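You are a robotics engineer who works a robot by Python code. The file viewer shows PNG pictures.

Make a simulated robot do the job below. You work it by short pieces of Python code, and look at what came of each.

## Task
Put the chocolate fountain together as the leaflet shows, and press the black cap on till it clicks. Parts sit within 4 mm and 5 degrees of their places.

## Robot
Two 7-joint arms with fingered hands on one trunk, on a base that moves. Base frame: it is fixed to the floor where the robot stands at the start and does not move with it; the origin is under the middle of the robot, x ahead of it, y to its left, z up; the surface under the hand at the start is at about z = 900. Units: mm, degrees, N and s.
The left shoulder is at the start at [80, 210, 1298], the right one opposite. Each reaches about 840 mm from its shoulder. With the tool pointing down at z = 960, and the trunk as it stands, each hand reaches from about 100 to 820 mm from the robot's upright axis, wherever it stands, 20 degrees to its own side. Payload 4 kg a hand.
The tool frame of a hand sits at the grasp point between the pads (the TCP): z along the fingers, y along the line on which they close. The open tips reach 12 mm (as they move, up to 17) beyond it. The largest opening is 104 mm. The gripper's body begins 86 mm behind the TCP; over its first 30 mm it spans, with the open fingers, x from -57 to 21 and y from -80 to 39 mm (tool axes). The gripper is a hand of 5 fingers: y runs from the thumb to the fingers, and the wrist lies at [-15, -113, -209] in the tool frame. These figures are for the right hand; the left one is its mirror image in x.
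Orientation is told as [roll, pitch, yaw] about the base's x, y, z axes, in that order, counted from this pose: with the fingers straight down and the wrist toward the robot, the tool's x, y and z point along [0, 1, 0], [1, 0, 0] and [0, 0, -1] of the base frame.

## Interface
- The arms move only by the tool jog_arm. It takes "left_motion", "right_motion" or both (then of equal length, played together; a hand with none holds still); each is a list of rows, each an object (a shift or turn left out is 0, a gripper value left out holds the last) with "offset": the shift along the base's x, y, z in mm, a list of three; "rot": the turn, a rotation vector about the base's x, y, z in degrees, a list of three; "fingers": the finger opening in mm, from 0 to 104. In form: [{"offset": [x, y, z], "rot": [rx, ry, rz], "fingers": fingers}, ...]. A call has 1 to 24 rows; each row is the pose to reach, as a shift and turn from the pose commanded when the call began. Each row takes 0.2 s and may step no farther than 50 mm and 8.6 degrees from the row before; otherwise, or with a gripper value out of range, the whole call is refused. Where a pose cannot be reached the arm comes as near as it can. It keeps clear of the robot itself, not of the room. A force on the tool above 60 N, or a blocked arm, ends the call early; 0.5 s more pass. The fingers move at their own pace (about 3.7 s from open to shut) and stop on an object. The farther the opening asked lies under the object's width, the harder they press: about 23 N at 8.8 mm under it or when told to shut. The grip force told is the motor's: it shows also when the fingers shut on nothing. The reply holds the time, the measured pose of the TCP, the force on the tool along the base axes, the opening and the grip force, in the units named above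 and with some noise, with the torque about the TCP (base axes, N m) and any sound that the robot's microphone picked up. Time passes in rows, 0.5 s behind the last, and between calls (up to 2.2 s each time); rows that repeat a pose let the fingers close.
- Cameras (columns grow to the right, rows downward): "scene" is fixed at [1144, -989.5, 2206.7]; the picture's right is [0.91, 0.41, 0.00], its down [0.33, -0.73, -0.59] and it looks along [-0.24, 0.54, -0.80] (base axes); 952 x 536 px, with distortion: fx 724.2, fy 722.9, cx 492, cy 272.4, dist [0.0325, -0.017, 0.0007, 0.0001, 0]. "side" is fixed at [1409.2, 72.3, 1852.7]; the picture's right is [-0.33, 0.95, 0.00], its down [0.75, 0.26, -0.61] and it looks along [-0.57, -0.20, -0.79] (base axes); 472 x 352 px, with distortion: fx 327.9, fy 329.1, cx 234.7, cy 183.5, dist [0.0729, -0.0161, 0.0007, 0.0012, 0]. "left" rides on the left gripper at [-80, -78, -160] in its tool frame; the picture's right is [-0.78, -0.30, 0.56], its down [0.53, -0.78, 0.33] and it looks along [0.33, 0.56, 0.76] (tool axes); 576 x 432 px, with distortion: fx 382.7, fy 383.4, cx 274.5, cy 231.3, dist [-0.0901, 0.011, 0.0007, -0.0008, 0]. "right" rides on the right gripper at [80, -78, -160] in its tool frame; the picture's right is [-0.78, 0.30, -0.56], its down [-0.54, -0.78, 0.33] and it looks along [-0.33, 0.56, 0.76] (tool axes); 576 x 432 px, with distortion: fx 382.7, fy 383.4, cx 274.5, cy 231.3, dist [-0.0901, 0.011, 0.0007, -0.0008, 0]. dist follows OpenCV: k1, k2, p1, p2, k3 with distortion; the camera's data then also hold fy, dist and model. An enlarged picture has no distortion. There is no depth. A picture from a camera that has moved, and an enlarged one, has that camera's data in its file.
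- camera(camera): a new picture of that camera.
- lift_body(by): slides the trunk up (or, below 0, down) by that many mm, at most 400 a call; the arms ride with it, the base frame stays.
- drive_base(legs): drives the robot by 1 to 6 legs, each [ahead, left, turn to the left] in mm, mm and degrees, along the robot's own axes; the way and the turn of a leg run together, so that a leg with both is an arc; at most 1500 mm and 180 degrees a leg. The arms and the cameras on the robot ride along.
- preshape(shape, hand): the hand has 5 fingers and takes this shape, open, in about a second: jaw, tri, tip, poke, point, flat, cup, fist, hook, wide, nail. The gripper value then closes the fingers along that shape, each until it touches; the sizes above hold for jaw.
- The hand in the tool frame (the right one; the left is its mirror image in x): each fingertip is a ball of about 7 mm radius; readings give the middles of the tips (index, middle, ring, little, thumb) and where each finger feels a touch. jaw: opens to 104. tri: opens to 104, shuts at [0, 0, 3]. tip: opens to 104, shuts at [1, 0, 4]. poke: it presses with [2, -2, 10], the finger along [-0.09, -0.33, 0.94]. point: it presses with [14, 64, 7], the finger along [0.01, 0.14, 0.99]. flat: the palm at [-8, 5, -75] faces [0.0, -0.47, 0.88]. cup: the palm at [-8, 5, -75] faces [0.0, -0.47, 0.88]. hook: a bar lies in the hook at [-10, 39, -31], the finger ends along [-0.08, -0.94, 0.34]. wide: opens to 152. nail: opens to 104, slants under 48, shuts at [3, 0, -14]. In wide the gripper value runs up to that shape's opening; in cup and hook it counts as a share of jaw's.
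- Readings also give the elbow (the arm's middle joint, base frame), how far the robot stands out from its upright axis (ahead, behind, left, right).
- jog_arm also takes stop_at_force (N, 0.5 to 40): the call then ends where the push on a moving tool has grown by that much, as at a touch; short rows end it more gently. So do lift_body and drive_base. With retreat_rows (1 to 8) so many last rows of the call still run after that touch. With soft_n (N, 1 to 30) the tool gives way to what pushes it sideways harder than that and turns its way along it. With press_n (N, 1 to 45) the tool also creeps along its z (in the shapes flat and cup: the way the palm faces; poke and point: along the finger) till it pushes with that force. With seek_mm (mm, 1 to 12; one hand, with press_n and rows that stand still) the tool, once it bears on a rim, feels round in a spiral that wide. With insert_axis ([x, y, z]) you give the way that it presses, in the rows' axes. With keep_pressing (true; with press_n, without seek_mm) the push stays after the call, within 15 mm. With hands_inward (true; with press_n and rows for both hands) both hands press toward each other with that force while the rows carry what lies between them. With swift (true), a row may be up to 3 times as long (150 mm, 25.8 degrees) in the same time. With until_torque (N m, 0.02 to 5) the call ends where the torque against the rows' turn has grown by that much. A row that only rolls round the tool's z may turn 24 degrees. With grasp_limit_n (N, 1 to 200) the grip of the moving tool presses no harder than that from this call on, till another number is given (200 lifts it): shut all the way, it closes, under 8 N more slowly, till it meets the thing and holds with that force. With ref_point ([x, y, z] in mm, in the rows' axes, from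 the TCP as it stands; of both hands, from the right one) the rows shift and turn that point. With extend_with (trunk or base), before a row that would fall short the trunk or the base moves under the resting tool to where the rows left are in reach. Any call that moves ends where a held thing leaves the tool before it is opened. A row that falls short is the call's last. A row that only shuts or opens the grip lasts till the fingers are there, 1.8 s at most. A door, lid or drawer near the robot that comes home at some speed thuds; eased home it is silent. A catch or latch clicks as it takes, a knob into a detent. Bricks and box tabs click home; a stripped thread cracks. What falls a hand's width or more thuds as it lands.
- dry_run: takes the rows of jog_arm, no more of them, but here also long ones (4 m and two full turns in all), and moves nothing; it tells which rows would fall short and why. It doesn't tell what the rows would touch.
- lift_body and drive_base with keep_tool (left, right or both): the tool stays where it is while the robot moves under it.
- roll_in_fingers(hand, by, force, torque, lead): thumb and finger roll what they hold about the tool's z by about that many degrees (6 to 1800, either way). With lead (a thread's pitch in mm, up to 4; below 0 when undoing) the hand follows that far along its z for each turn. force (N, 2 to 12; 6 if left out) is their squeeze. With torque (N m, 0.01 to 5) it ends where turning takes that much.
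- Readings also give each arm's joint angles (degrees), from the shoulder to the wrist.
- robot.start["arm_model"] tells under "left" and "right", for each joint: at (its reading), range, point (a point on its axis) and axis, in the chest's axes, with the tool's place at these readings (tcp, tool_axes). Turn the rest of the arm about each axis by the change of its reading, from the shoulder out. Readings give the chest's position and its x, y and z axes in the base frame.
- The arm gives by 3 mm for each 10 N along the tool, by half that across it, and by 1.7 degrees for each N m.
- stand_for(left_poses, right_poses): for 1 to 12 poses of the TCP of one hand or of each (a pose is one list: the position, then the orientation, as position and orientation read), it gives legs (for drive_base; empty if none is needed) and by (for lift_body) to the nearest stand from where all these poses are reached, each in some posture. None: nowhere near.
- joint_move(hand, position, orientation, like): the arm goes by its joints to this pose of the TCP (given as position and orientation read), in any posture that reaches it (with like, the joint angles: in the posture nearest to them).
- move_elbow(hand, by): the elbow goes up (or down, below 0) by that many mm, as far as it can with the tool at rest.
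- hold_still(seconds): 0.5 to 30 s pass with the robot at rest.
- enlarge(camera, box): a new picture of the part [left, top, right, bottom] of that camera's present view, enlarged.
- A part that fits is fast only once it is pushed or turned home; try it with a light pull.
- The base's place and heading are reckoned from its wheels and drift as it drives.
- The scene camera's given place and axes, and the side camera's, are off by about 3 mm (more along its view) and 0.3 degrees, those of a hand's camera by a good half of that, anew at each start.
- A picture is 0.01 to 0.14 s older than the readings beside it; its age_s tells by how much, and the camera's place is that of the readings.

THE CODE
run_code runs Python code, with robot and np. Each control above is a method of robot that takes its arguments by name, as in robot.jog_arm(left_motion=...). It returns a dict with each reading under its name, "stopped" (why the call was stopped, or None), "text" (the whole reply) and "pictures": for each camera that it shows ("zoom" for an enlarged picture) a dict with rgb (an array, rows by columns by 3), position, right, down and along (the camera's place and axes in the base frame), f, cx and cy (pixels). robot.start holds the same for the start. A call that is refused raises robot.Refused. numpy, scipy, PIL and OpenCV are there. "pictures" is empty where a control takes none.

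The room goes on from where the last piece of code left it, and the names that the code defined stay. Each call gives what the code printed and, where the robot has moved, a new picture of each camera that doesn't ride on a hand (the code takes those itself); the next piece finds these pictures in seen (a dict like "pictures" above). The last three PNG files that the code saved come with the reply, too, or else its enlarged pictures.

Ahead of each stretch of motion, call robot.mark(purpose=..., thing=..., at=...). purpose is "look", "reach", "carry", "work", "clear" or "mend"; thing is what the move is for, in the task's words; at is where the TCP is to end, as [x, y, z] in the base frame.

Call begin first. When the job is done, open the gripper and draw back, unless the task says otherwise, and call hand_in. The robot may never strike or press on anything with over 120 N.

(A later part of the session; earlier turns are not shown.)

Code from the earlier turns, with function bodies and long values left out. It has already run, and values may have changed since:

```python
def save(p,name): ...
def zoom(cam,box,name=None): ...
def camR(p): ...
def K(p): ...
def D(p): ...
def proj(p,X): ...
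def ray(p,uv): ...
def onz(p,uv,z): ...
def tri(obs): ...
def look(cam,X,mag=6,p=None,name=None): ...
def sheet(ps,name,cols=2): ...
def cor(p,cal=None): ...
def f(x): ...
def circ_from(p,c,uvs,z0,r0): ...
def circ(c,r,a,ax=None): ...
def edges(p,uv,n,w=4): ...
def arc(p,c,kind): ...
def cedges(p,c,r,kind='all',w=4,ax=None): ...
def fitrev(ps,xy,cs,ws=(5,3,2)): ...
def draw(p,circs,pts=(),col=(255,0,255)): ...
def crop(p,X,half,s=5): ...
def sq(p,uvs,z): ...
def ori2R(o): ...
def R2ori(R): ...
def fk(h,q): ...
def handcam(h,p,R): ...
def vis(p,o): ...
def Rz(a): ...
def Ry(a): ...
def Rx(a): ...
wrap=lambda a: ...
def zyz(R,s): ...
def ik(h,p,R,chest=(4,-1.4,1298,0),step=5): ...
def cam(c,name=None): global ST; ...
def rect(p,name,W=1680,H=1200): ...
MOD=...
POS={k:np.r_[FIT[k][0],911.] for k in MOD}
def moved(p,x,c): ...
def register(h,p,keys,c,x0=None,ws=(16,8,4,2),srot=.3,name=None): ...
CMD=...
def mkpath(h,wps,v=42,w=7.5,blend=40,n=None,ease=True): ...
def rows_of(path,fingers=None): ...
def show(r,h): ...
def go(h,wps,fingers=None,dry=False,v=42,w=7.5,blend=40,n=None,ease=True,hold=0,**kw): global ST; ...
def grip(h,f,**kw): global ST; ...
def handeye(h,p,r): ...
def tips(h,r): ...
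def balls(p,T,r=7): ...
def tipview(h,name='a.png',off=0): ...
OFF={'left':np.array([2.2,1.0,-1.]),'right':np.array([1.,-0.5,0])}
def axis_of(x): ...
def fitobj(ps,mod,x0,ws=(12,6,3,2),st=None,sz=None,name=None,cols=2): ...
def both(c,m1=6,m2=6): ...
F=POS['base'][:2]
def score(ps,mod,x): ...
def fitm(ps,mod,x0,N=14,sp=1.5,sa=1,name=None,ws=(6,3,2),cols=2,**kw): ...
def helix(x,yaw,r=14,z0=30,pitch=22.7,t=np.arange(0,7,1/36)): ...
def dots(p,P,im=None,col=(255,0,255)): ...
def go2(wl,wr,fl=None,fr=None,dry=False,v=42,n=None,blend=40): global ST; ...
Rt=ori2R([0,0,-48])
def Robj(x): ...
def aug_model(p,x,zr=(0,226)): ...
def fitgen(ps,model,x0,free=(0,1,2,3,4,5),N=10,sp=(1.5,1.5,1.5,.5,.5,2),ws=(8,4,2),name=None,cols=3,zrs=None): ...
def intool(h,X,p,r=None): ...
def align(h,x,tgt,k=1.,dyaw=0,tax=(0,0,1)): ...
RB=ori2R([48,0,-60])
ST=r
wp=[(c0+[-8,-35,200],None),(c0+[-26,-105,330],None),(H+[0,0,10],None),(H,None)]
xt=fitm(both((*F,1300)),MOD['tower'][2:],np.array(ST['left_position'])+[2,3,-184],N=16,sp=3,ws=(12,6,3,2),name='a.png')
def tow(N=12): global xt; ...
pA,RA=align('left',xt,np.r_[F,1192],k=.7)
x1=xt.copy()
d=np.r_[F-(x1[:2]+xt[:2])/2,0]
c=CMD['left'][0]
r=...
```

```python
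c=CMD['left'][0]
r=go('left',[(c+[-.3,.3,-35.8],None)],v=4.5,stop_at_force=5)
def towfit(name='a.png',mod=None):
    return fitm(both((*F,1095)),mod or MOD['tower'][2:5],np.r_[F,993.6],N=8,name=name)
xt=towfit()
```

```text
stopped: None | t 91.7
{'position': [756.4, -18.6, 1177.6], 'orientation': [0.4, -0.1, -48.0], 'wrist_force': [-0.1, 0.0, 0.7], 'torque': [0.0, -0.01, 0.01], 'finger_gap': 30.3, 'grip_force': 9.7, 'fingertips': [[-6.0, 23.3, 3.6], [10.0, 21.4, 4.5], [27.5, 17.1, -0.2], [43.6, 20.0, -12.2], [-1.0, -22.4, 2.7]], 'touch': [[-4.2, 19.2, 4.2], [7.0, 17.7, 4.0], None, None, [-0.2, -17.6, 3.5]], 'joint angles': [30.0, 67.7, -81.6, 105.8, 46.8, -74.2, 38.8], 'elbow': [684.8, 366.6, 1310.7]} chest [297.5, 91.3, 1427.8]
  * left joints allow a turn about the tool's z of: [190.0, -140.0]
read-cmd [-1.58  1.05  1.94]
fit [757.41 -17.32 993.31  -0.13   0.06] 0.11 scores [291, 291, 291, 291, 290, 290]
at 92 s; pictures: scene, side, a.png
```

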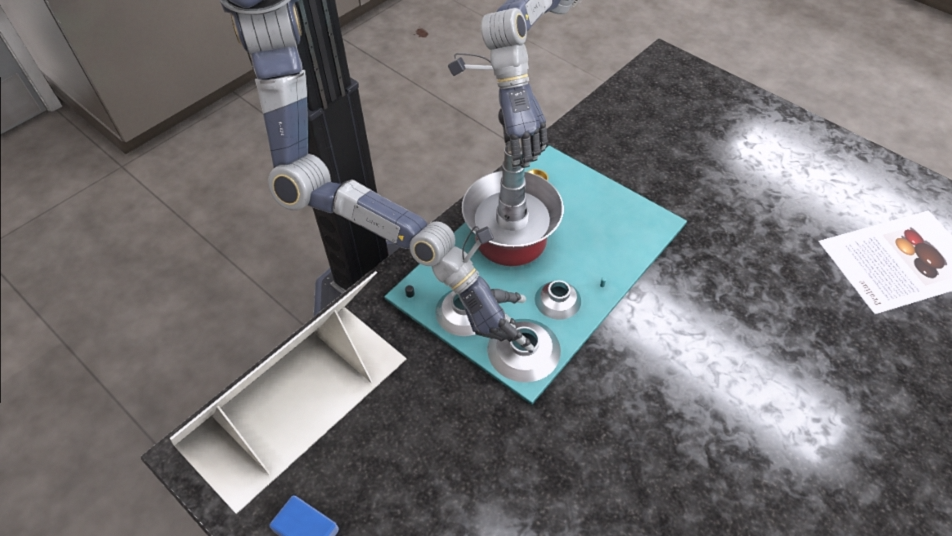

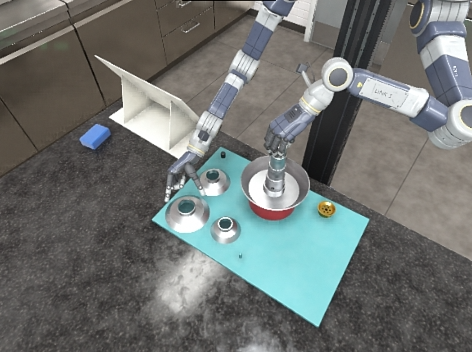

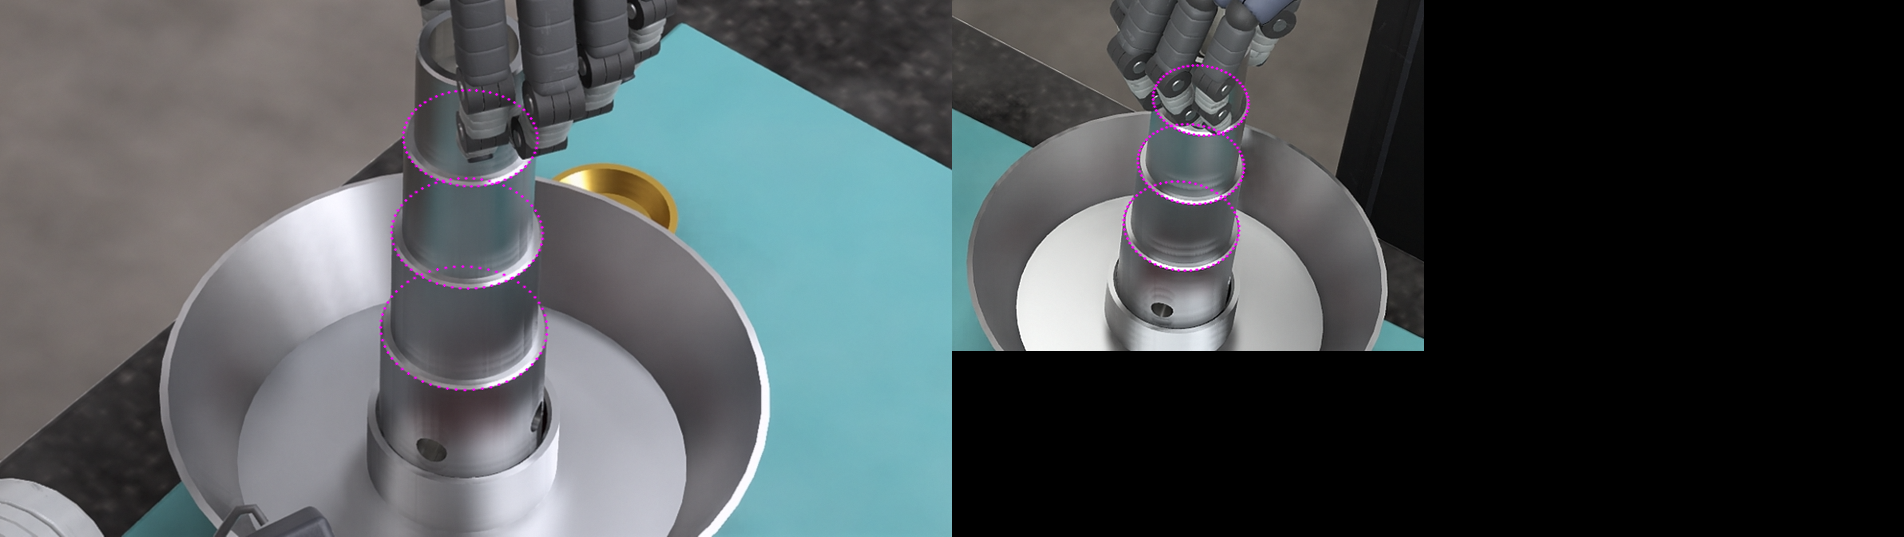

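```python
c=CMD['left'][0];WL=np.array([748,200,1225.])
robot.mark(purpose='clear',thing='tower',at=WL.tolist())
grip('left',60)
go('left',[(c+[0,0,95],None),(c+[-3,90,95],None),(WL,Rt)],blend=25,fingers=72)
q=cam('left','l.png')
xt=towfit(None,MOD['tower'][:5])
xa=fitgen(both((*F,1200)),aug_model,np.r_[F,994.2,0,0,-13],free=(0,1,2),zrs=[(208,230)]*2,N=6)
c=np.array(ST['right_position']);zr=both(c+[-25,0,15]);pr3=cam('right')
CR=[crop(zr[0],c+[-25,0,15],240,2),crop(zr[1],c+[-25,0,15],160,3)];sheet(CR,'a.png')
zh=look('right',c+RB@[0,0,-25],1.8,pr3,'r.png');print(ST['right_position'],ST['right_fingertips'])
```

```text
stopped: None | t 93.2
{'position': [755.9, -18.4, 1178.2], 'orientation': [0.4, -0.1, -48.0], 'wrist_force': [0.2, 0.2, -0.1], 'mean force': [0.3, -0.14, -0.04], 'torque': [-0.01, -0.03, 0.01], 'finger_gap': 58.8, 'grip_force': 0.0, 'fingertips': [[-5.7, 37.2, 4.3], [10.6, 36.0, 4.3], [27.3, 37.6, 0.9], [41.8, 38.9, -11.7], [0.2, -37.8, 3.5]], 'joint angles': [30.0, 67.6, -81.7, 105.6, 46.8, -74.1, 38.7], 'elbow': [684.8, 366.6, 1310.7]} chest [297.3, 91.3, 1427.7]
  * left joints allow a turn about the tool's z of: [190.0, -140.0]
stopped: None | t 95.5
{'position': [747.6, 203.6, 1226.3], 'orientation': [-0.3, -0.4, -48.1], 'wrist_force': [-1.1, -0.2, -0.2], 'torque': [-0.04, 0.01, 0.02], 'finger_gap': 72.0, 'grip_force': 0.0, 'fingertips': [[-6.0, 41.1, 3.6], [11.4, 42.9, 4.3], [27.4, 43.5, 0.8], [43.7, 44.7, -12.8], [0.4, -42.9, 2.2]], 'joint angles': [76.2, 62.8, -71.4, 122.2, 72.0, -81.6, 3.8], 'elbow': [536.3, 518.2, 1284.4]} chest [296.7, 91.8, 1428.8]
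  * left joints allow a turn about the tool's z of: [190.0, -140.0]
read-cmd [-0.4  3.6  1.3]
fit [757.32 -17.19 993.16   0.01  -0.05] 0.23 scores [566, 565, 386, 384, 253, 220]
fit [757.47 -16.78 993.71   0.     0.   -13.  ] [88, 88, 88, 88, 88, 88]
[895.1, -273.5, 1010.2] [[1.9, 54.9, 4.4], [-8.7, -4.3, -47.6], [-25.7, -7.8, -55.2], [-37.0, -9.0, -60.8], [-0.1, -60.3, 2.7]]
at 99 s; pictures: scene, side, l.png, a.png, r.png
```

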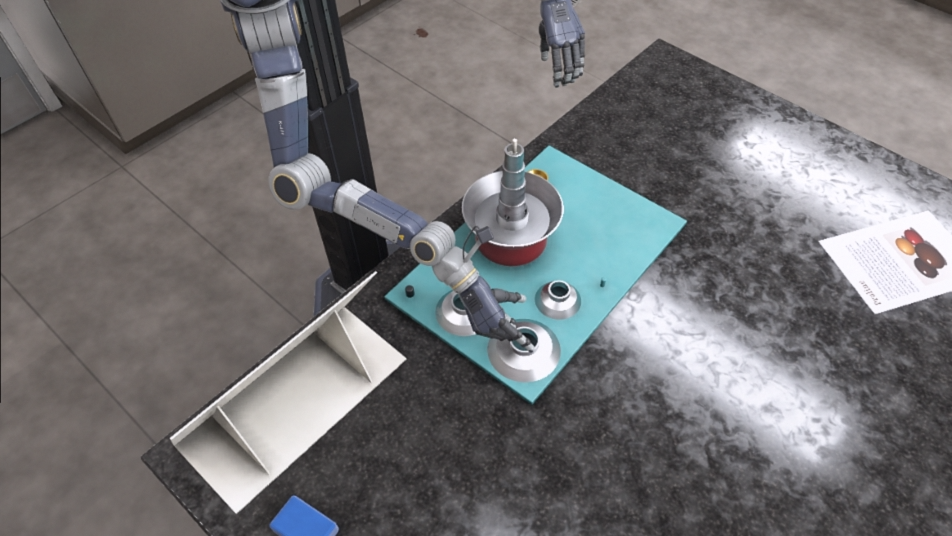

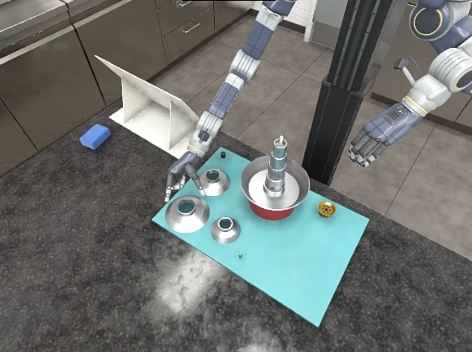

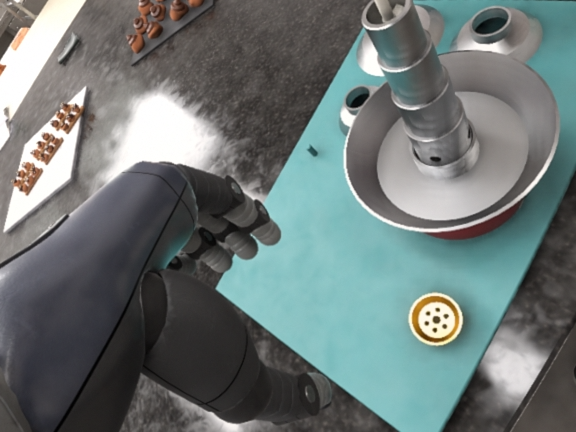

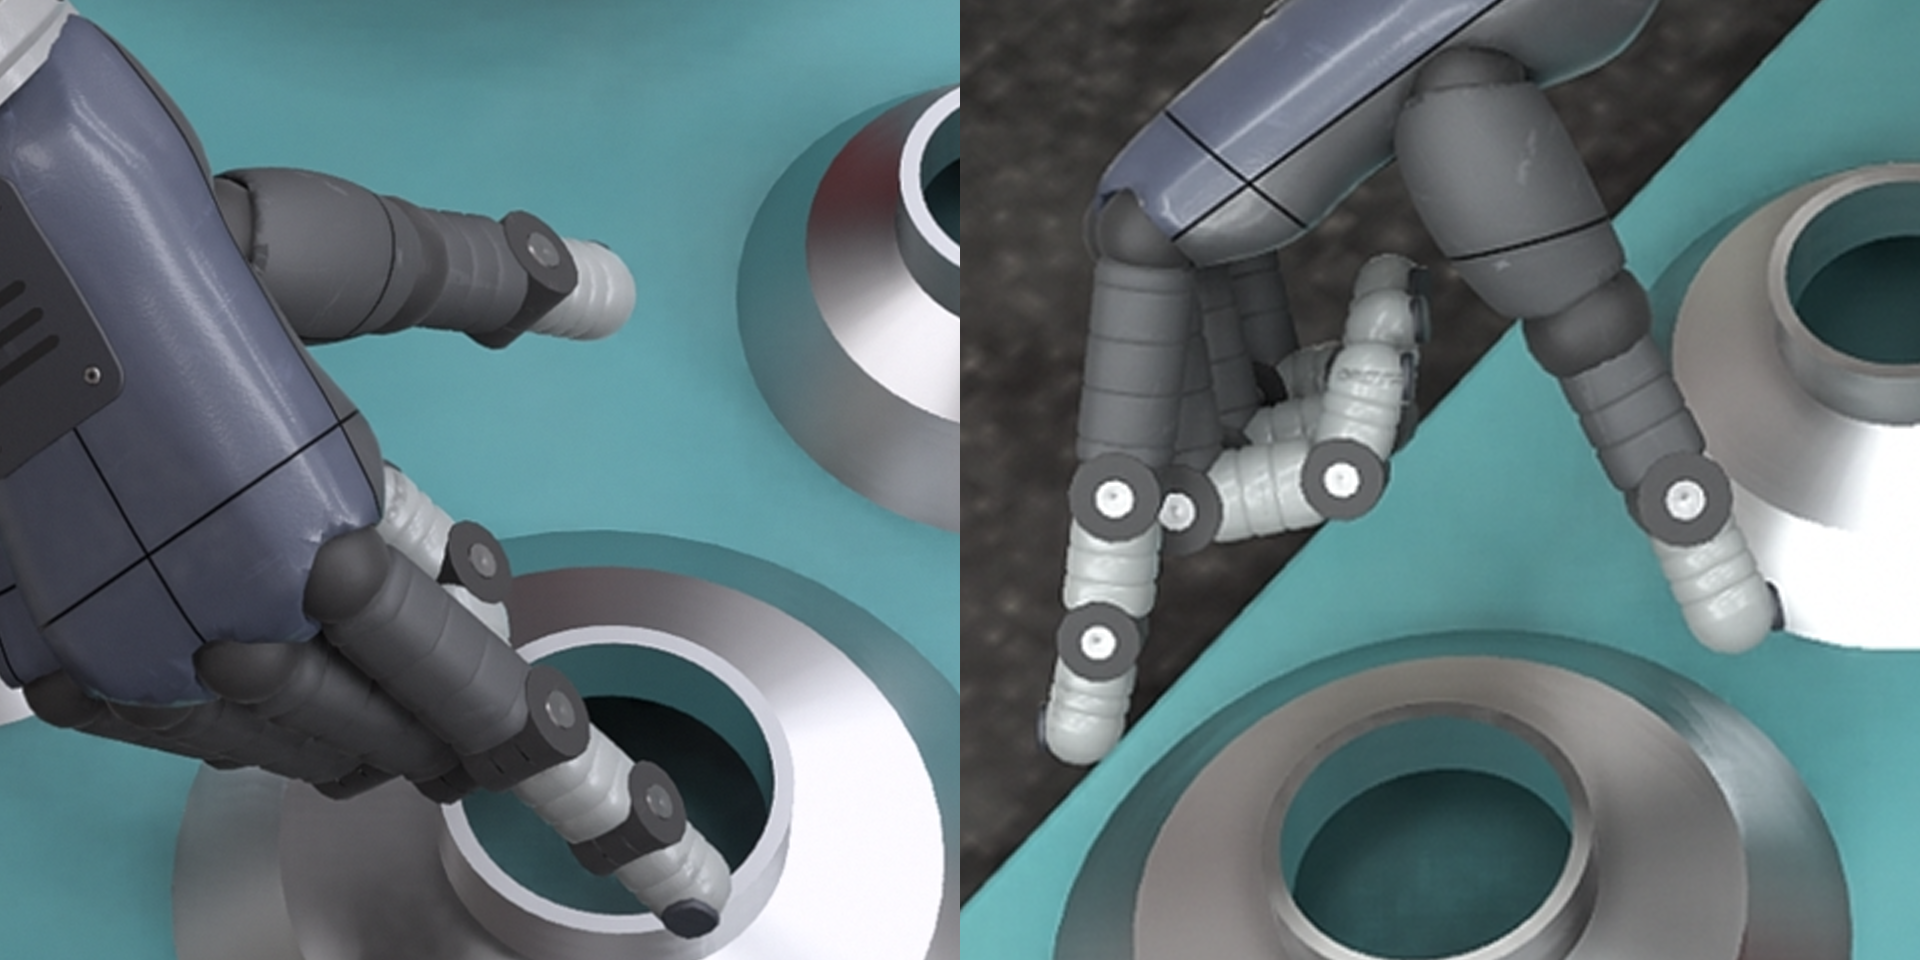

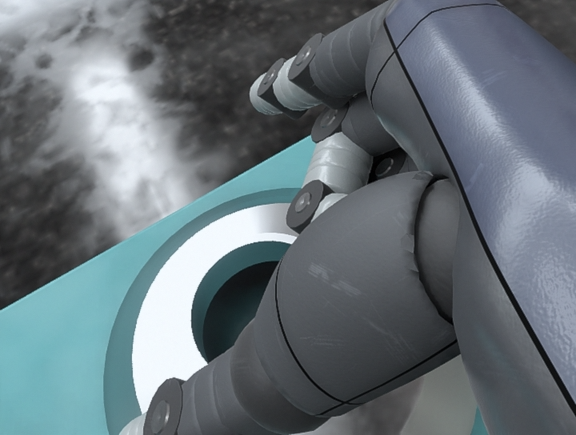

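```python
Rr=ori2R(ST['right_orientation']);tcp=np.array(ST['right_position'])+OFF['right'];JT={}
for nm,u,v in[('idxDIP',(659,803),(1097,642)),('idxPIP',(560,711),(1114,498)),('midDIP',(482,560),(1342,479)),('thIP',(543,249),(1685,499)),('idxMCP',(347,572),(1137,232)),('palm line',(342,425),(1248,183)),('thtip',(598,295),(1730,608)),('idxtip',(692,888),(1085,727)),('midtip',(392,498),(1366,380)),('thenar',(300,255),(1505,180))]:
    X,res=tri([(cor(CR[0]),u),(cor(CR[1]),(v[0]-960,v[1]))]);t=Rr.T@(X-tcp);JT[nm]=t
    print(nm,t.round(1),res,[(a,round(t[0]*np.cos(np.radians(a))+t[2]*np.sin(np.radians(a))),round(t[0]*np.sin(np.radians(a))-t[2]*np.cos(np.radians(a)))) for a in(30,35,48,60,70)])
```

```text
idxDIP [  7.7  48.4 -10.3] [0. 0.] [(30, 1, 13), (35, 0, 13), (48, -3, 13), (60, -5, 12), (70, -7, 11)]
idxPIP [ 11.3  41.4 -34.7] [0. 0.] [(30, -8, 36), (35, -11, 35), (48, -18, 32), (60, -24, 27), (70, -29, 23)]
midDIP [ -4.1   3.4 -30.7] [0. 0.] [(30, -19, 25), (35, -21, 23), (48, -26, 17), (60, -29, 12), (70, -30, 7)]
thIP [  8.5 -54.9 -19.1] [0.1 0.1] [(30, -2, 21), (35, -4, 21), (48, -9, 19), (60, -12, 17), (70, -15, 14)]
idxMCP [ 10.9  30.6 -78.9] [0.4 0.4] [(30, -30, 74), (35, -36, 71), (48, -51, 61), (60, -63, 49), (70, -70, 37)]
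palm line [ 19.5  10.2 -84.7] [0.2 0.2] [(30, -25, 83), (35, -33, 81), (48, -50, 71), (60, -64, 59), (70, -73, 47)]
thtip [ -0.1 -59.5   2.2] [0.5 0.5] [(30, 1, -2), (35, 1, -2), (48, 2, -2), (60, 2, -1), (70, 2, -1)]
idxtip [-1.9 54.   5.2] [0.4 0.4] [(30, 1, -5), (35, 1, -5), (48, 3, -5), (60, 4, -4), (70, 4, -4)]
midtip [ -6.3  -3.6 -47.4] [0.3 0.3] [(30, -29, 38), (35, -32, 35), (48, -39, 27), (60, -44, 18), (70, -47, 10)]
thenar [  8.2 -32.  -78. ] [1. 1.] [(30, -32, 72), (35, -38, 69), (48, -52, 58), (60, -63, 46), (70, -70, 34)]
at 99 s; pictures: none, as the robot has not moved
```

```python
AX=xt[:2].copy()
def tierpose(k,al,yaw,zt=949.5):
    R=ori2R([al,0,yaw]);f=Rz(yaw)@[0,1,0];y=Rz(yaw)@[1,0,0]
    return np.r_[POS[k][:2],zt]-f*3.6*np.sin(np.radians(al))-y*.4-OFF['right'],R
G,RB=tierpose('big',31,-52)
robot.mark(purpose='reach',thing='large tier',at=G.tolist())
r=robot.preshape(shape='tri',hand='right');ST=r
e=np.array(ST['right_position'])-CMD['right'][0];print(e)
go('right',[(G-e+[0,0,30],RB),(G-e+[0,0,8],None)],fingers=76,v=20,blend=8)
def tierlook(k):
    p=cam('right');xr,m=register('right',p,[k],POS[k]+[0,0,36],srot=.15,x0=np.r_[OFF['right'],0,0,0],ws=(10,5,3,2));print(xr,m,handeye('right',p,ST)[0])
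    R=ori2R(ST['right_orientation']);X=POS[k]+[0,0,36]
    t=X-R@intool('right',X-xr[:3],p);print('tcp world by hand cam',t,'minus reading',t-ST['right_position'])
    return t
t=tierlook('big');print(tips('right',ST)+OFF['right']-POS['big'])
tipview('right',off=OFF['right'])
```

```text
[-2.08  0.32  0.3 ]
stopped: None | t 101.2
{'position': [895.3, -275.8, 956.3], 'orientation': [30.9, -0.1, -51.8], 'wrist_force': [-0.2, -0.5, -0.6], 'torque': [0.04, -0.02, 0.04], 'finger_gap': 78.0, 'grip_force': 0.0, 'fingertips': [[8.7, 45.4, 4.1], [-8.2, 45.1, 3.3], [-25.7, -7.8, -55.2], [-35.9, -8.3, -62.5], [0.0, -45.3, 2.7]], 'joint angles': [29.3, 37.3, -56.9, 51.6, 9.3, -32.5, 74.9], 'elbow': [432.2, -262.5, 1182.7]} chest [297.0, 91.7, 1428.8]
  * right joints allow a turn about the tool's z of: [70.0, -30.0]
read-cmd [ 0.15 -0.64 -0.9 ]
[-0.03 -0.45 -0.82 -0.06  0.   -0.  ] 0.050584372400175104 [  79.84  -77.18 -161.1 ]
tcp world by hand cam [ 895.22 -277.33  956.35] minus reading [-0.08 -1.53  0.05]
[[ 36.12 -31.54  46.33]
 [ 24.22 -40.54  38.34]
 [-43.95 -26.77  79.45]
 [-54.08 -34.11  80.48]
 [-26.4   34.67  42.9 ]]
at 101 s; pictures: scene, side, a.png, h_a.png
```

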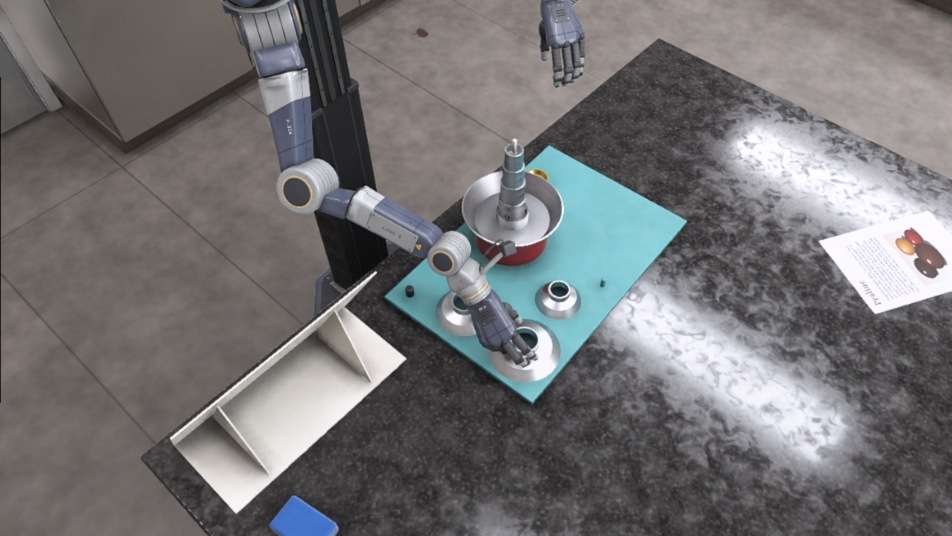

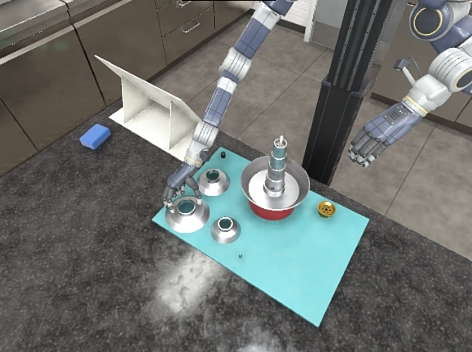

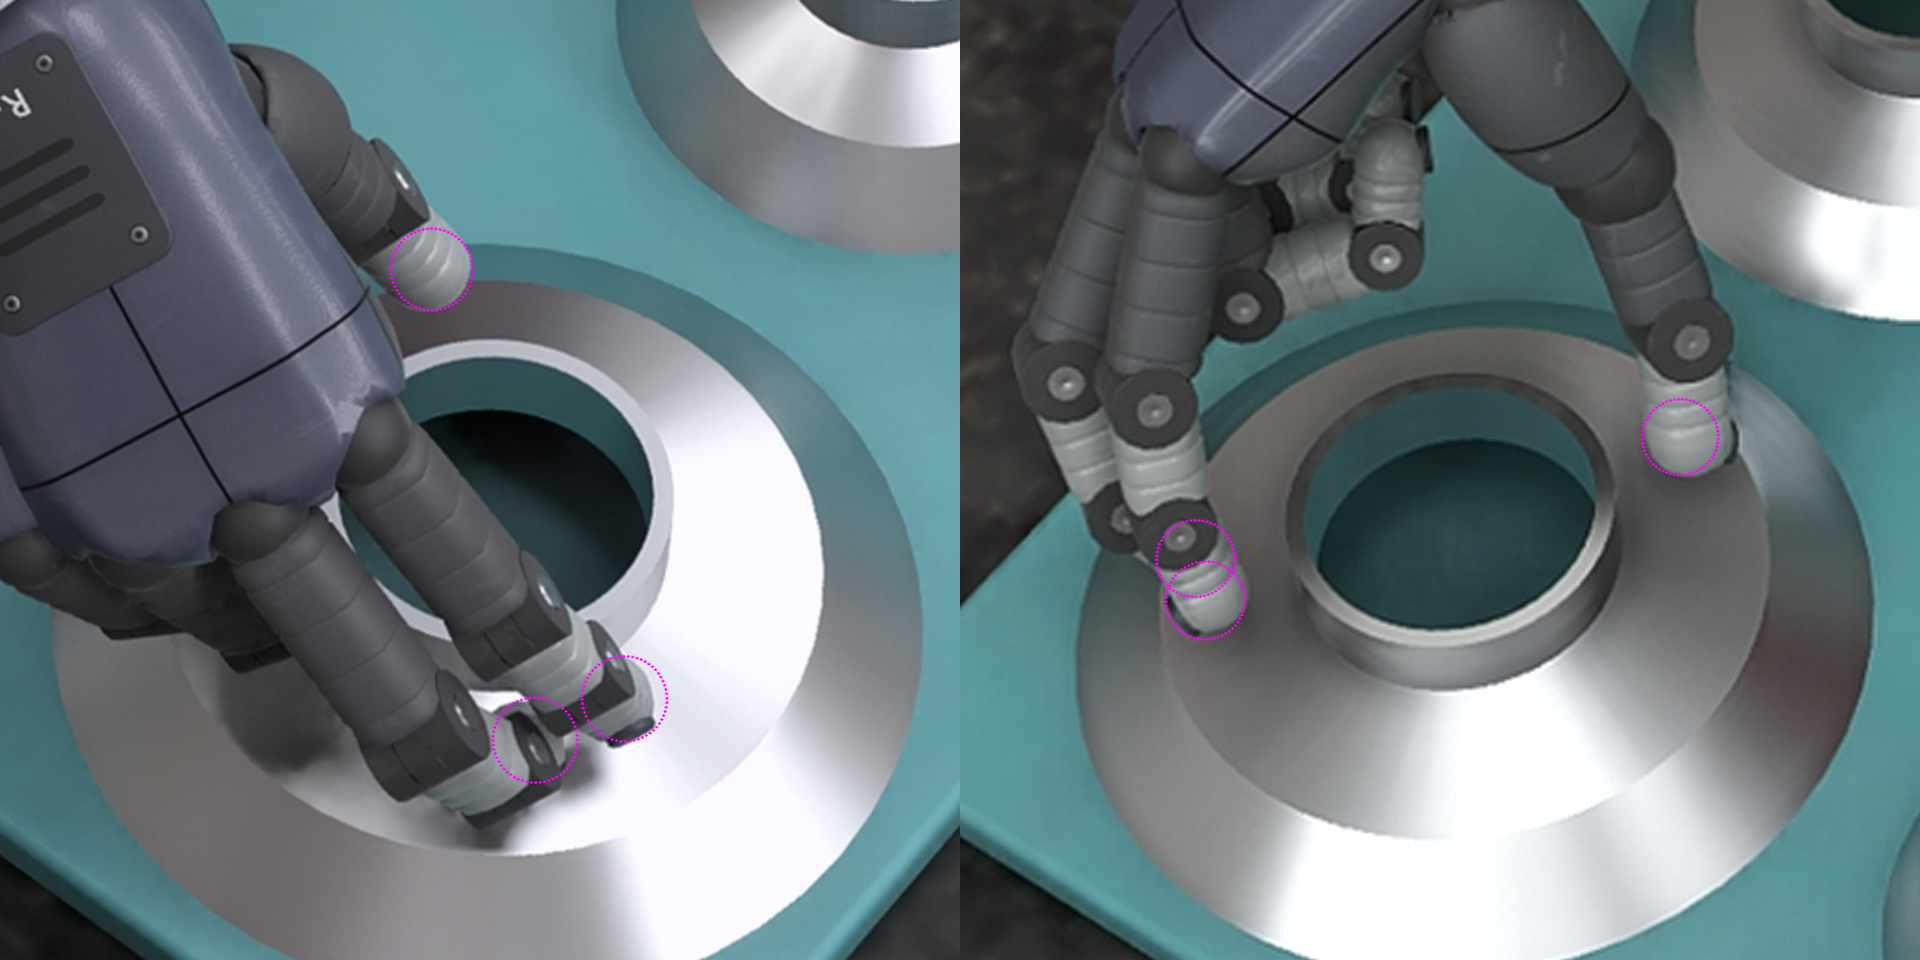

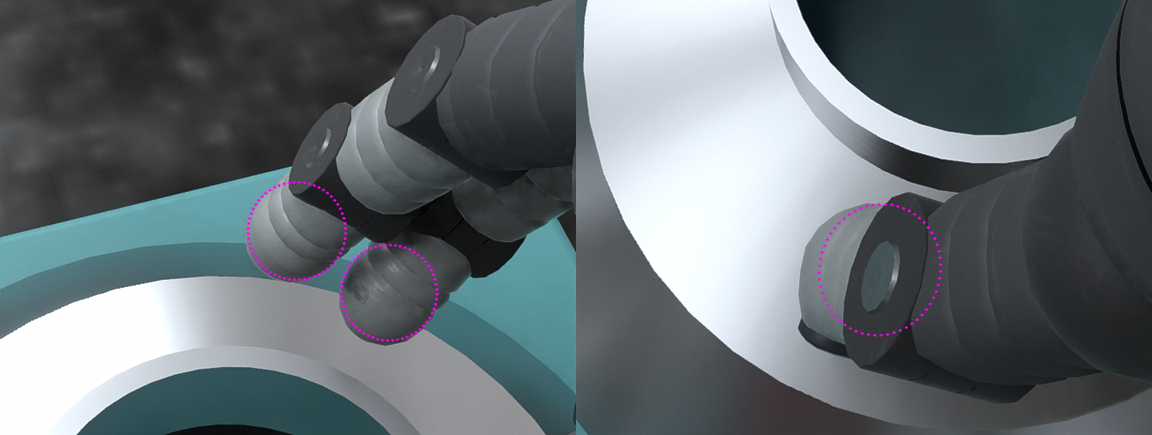

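```python
OFF['right']=np.array([1.2,0,0])
go('right',[(CMD['right'][0]+[-.9,1.3,-7.6],None)],n=2)
grip('right',46,grasp_limit_n=5)
def tierfit(k,x0,N=10,name='a.png',sp=1.5,sa=1,ws=(8,4,2),extra=()):
    return fitm(both(np.array(x0[:3])+[0,0,25])+list(extra),MOD[k],x0,N=N,name=name,sp=sp,sa=sa,ws=ws)
x=tierfit('big',POS['big'],N=5);p=cam('right','r.png')
```

```text
stopped: None | t 102.3
{'position': [894.5, -274.2, 948.5], 'orientation': [30.9, -0.2, -52.0], 'wrist_force': [0.6, 0.0, 1.0], 'torque': [-0.08, -0.04, 0.04], 'finger_gap': 78.4, 'grip_force': 0.1, 'fingertips': [[8.7, 45.4, 4.1], [-7.8, 45.6, 3.7], [-25.7, -7.8, -55.2], [-35.9, -8.3, -62.5], [0.0, -45.3, 2.7]], 'touch': [None, [-13.3, 46.8, 10.8], None, None, None], 'joint angles': [28.6, 36.8, -56.5, 50.2, 8.2, -31.2, 75.7], 'elbow': [433.6, -261.4, 1182.2]} chest [296.9, 91.9, 1428.8]
  * right joints allow a turn about the tool's z of: [70.0, -30.0]
read-cmd [ 0.25 -0.34 -1.1 ]
stopped: None | t 104.0
{'position': [893.2, -274.9, 949.8], 'orientation': [30.9, -0.6, -52.0], 'wrist_force': [-0.3, -1.1, 3.4], 'mean force': [0.62, -0.77, 2.77], 'torque': [-0.09, -0.09, -0.01], 'finger_gap': 55.5, 'grip_force': 5.0, 'fingertips': [[9.1, 28.5, 3.9], [-7.7, 32.6, 3.1], [-24.8, -6.3, -59.9], [-35.4, -6.7, -66.4], [-0.1, -39.6, 2.8]], 'touch': [[7.3, 23.7, 3.0], [-12.4, 33.2, 12.2], None, None, [-1.5, -34.4, 2.9]], 'joint angles': [28.6, 36.9, -56.4, 50.3, 7.8, -31.2, 75.9], 'elbow': [433.6, -261.4, 1182.2]} chest [296.6, 91.9, 1428.8]
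  * right joints allow a turn about the tool's z of: [70.0, -30.0]
fit [ 894.   -269.92  911.25    0.17   -0.19] 0.19 scores [565, 160, 160, 142, 142]
at 104 s; pictures: scene, side, a.png, r.png
```

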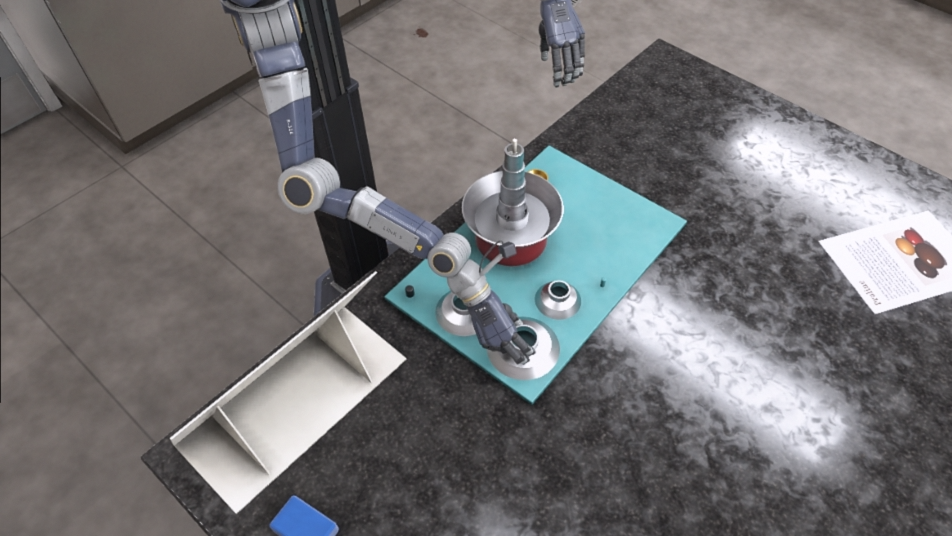

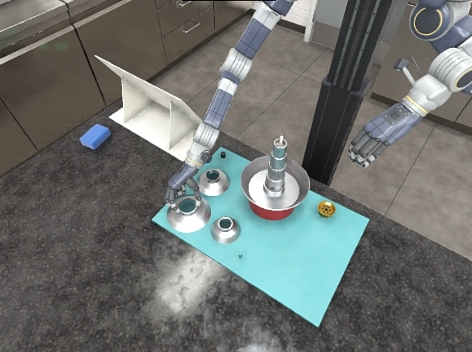

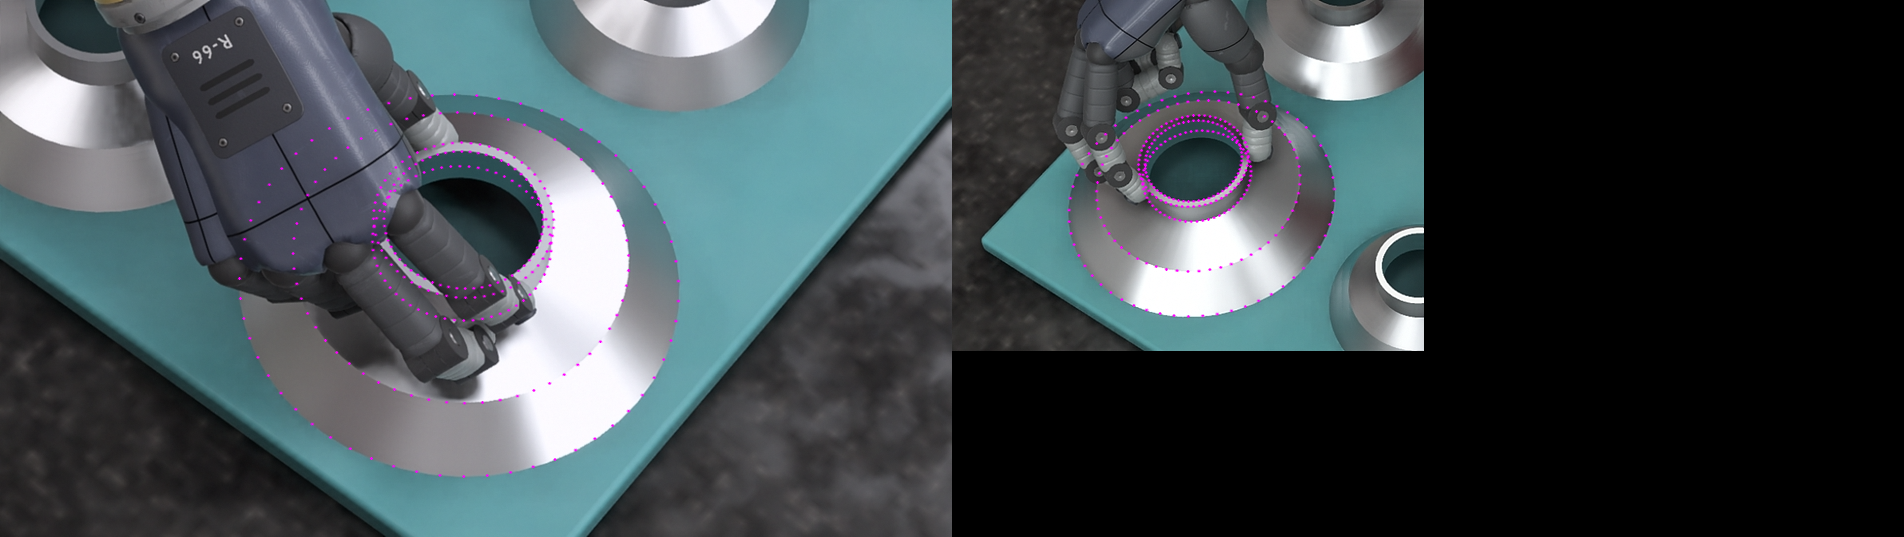

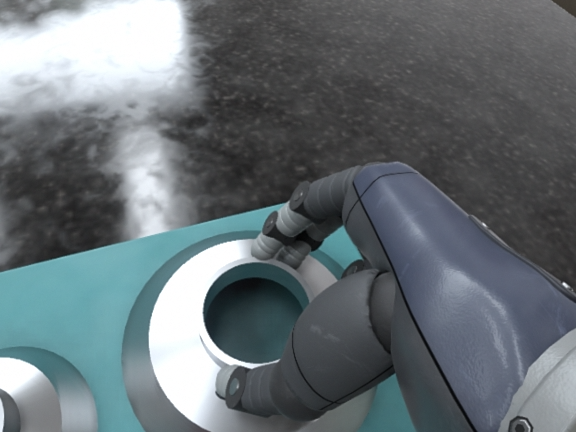

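```python
robot.mark(purpose='carry',thing='large tier',at=[*AX,1076])
go('right',[(CMD['right'][0]+[0,0,22],None)],v=8)
x=tierfit('big',x+[0,0,20,0,0],N=24,sp=2,sa=3,ws=(14,7,4,2));p=cam('right','r.png')
print('axis in tool',ori2R(ST['right_orientation']).T@axis_of(x))
```

```text
stopped: None | t 105.1
{'position': [893.4, -275.4, 970.2], 'orientation': [30.9, -0.2, -51.8], 'wrist_force': [-0.7, 0.6, -1.1], 'torque': [0.0, -0.03, 0.0], 'finger_gap': 52.5, 'grip_force': 4.6, 'fingertips': [[9.1, 29.4, 4.1], [-8.1, 31.3, 3.9], [-24.7, -5.7, -63.5], [-37.3, -6.5, -69.4], [-0.5, -39.1, 3.8]], 'touch': [[6.9, 24.5, 4.2], [-8.2, 24.8, 3.7], None, None, [-1.3, -33.3, 3.4]], 'joint angles': [31.1, 37.6, -58.4, 55.1, 9.9, -35.3, 75.1], 'elbow': [429.0, -268.0, 1183.6]} chest [297.2, 91.7, 1428.4]
  * right joints allow a turn about the tool's z of: [80.0, -30.0]
read-cmd [-0.85 -1.54 -1.4 ]
fit [ 893.73 -269.78  930.92   -0.46   -2.55] 0.24 scores [547, 546, 545, 545, 545, 545]
axis in tool [ 0.48  0.03 -0.87]
at 105 s; pictures: scene, side, a.png, r.png
```

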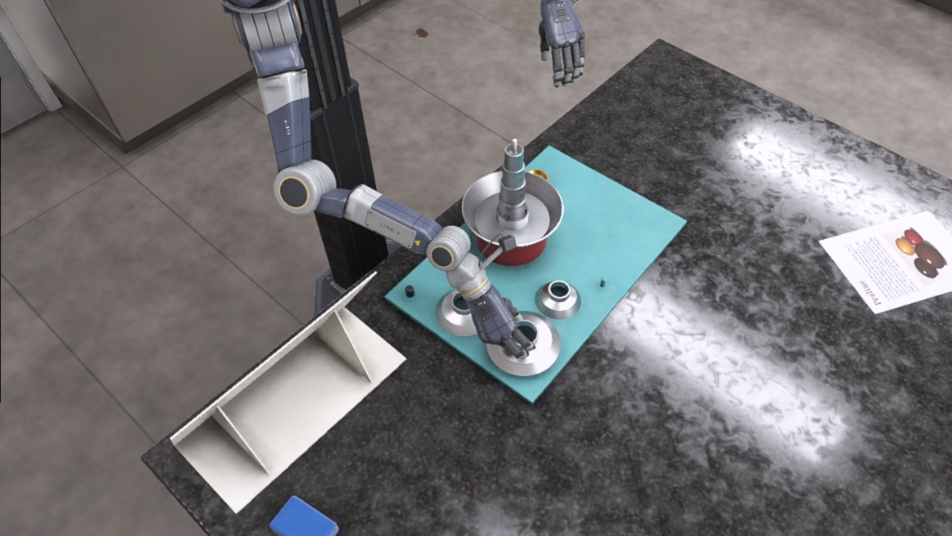

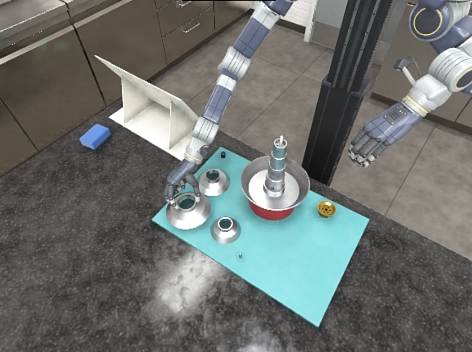

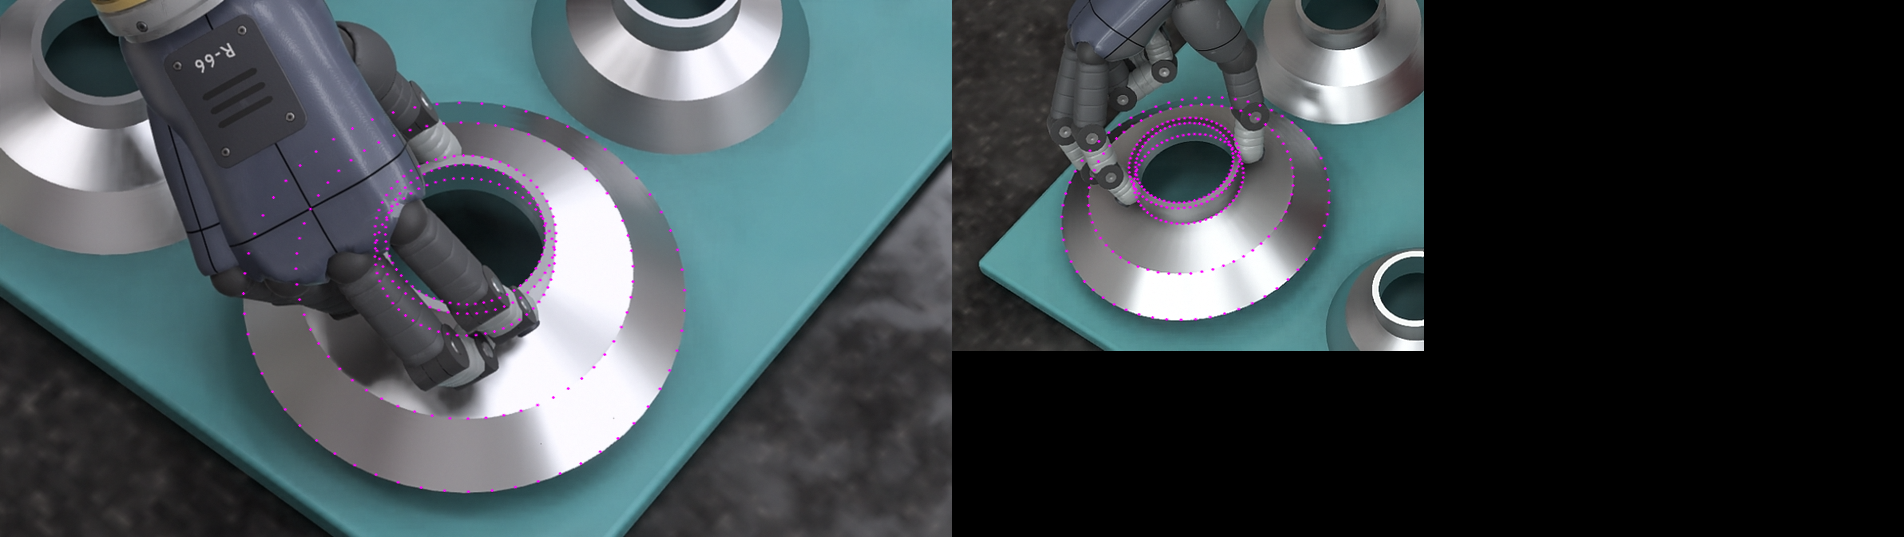

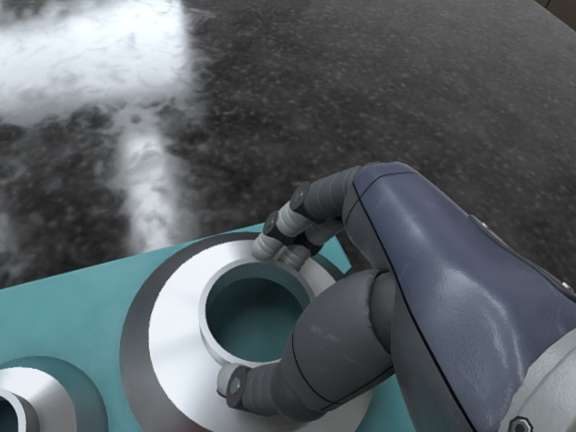

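```python
pA,RA=align('right',x,np.r_[AX,1183],dyaw=30);c=CMD['right'][0];print(pA,R2ori(RA))
wp=[(c+[0,0,110],None),(np.r_[c[:2]*.62+pA[:2]*.38,pA[2]+55],RA),(pA+[0,0,55],None),(pA,None)]
go('right',wp,v=32,blend=50,dry=True)
go('right',wp+[(pA-[0,0,146],None)],n=24,blend=50,dry=True)
def clear_path(h,wp,rel,r,**kw):
    P=np.array([CMD[h][0]+a[:3] for a in mkpath(h,wp,n=200,**kw)[0]])+rel;d=np.linalg.norm(P[:,:2]-AX,axis=1)
    m=(d<r+25)&(d>r-35);print('lowest rim z while crossing the tip',P[m,2].min(),'lowest near bowl',P[(d<r+125),2].min())
clear_path('right',wp,np.r_[AX,1183]-pA,75,blend=50)
```

```text
[ 759.93  -18.41 1223.88] [ 29.07  -1.73 -21.97]
19 every row is in reach
right fingertips at the last pose, as now bent (base frame): [[791.0, -21.0, 1224.0], [786.0, -36.0, 1216.0], [733.0, -66.0, 1266.0], [728.0, -78.0, 1265.0], [724.0, -3.0, 1218.0]]
24 every row is in reach
right fingertips at the last pose, as now bent (base frame): [[791.0, -21.0, 1078.0], [786.0, -36.0, 1070.0], [733.0, -66.0, 1120.0], [728.0, -78.0, 1119.0], [724.0, -3.0, 1072.0]]
lowest rim z while crossing the tip 1238.0 lowest near bowl 1183.0
at 105 s; pictures: scene, side
```

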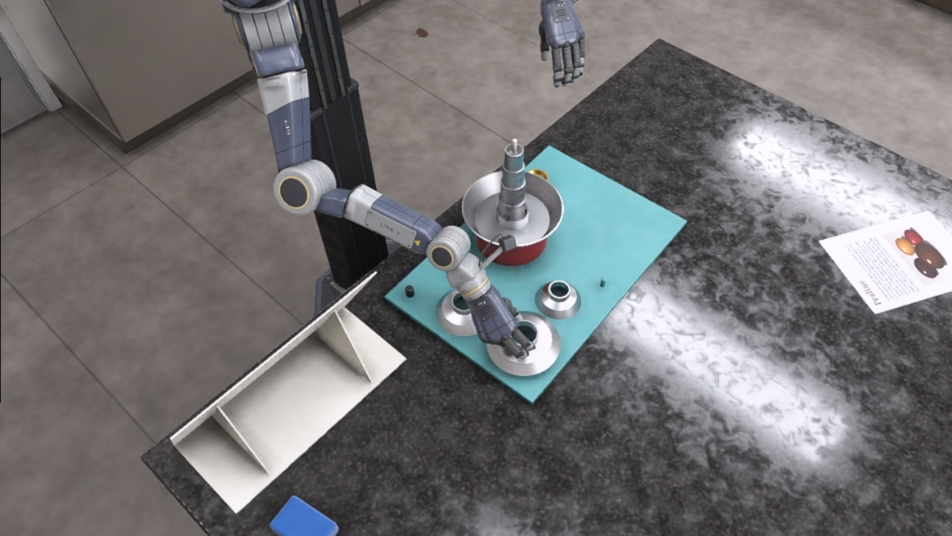

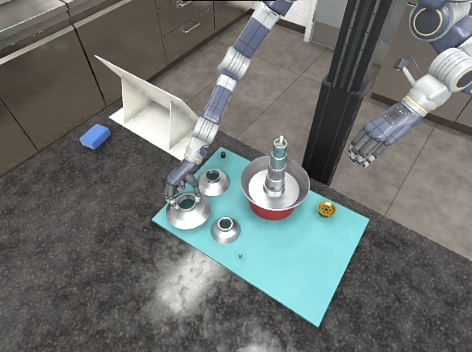

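```python
go('right',wp,v=32,blend=50)
def tiernow(k,zz,**kw):
    global x
    x=tierfit(k,np.r_[AX,zz,0,0],N=16,sp=2,sa=2,ws=(14,7,4,2),**kw);print('ring off',(x[:3]+axis_of(x)*20)[:2]-AX,'tcp-origin',np.array(ST['right_position'])-x[:3])
tiernow('big',1183);p=cam('right','r.png')
```

```text
stopped: None | t 109.4
{'position': [759.9, -18.6, 1223.0], 'orientation': [29.0, -1.8, -21.9], 'wrist_force': [0.8, 0.0, -1.9], 'torque': [0.02, -0.01, 0.02], 'finger_gap': 52.5, 'grip_force': 5.6, 'fingertips': [[8.5, 30.0, 3.8], [-8.1, 31.3, 3.9], [-24.7, -4.6, -64.5], [-37.3, -6.5, -69.4], [0.8, -38.5, 2.7]], 'touch': [[6.0, 25.1, 4.1], [-7.8, 24.9, 3.6], None, None, [0.1, -32.5, 2.8]], 'joint angles': [27.3, 49.4, -68.2, 114.7, 24.6, -85.1, 78.2], 'elbow': [473.5, -293.2, 1228.1]} chest [297.0, 93.2, 1428.1]
  * right joints allow a turn about the tool's z of: [100.0, -230.0]
read-cmd [-0.03 -0.19 -0.88]
fit [ 756.4   -13.79 1182.58    0.28   -1.65] 0.35 scores [349, 349, 348, 348, 348, 348]
ring off [-0.83  2.82] tcp-origin [ 3.5  -4.81 40.42]
at 109 s; pictures: scene, side, a.png, r.png
```

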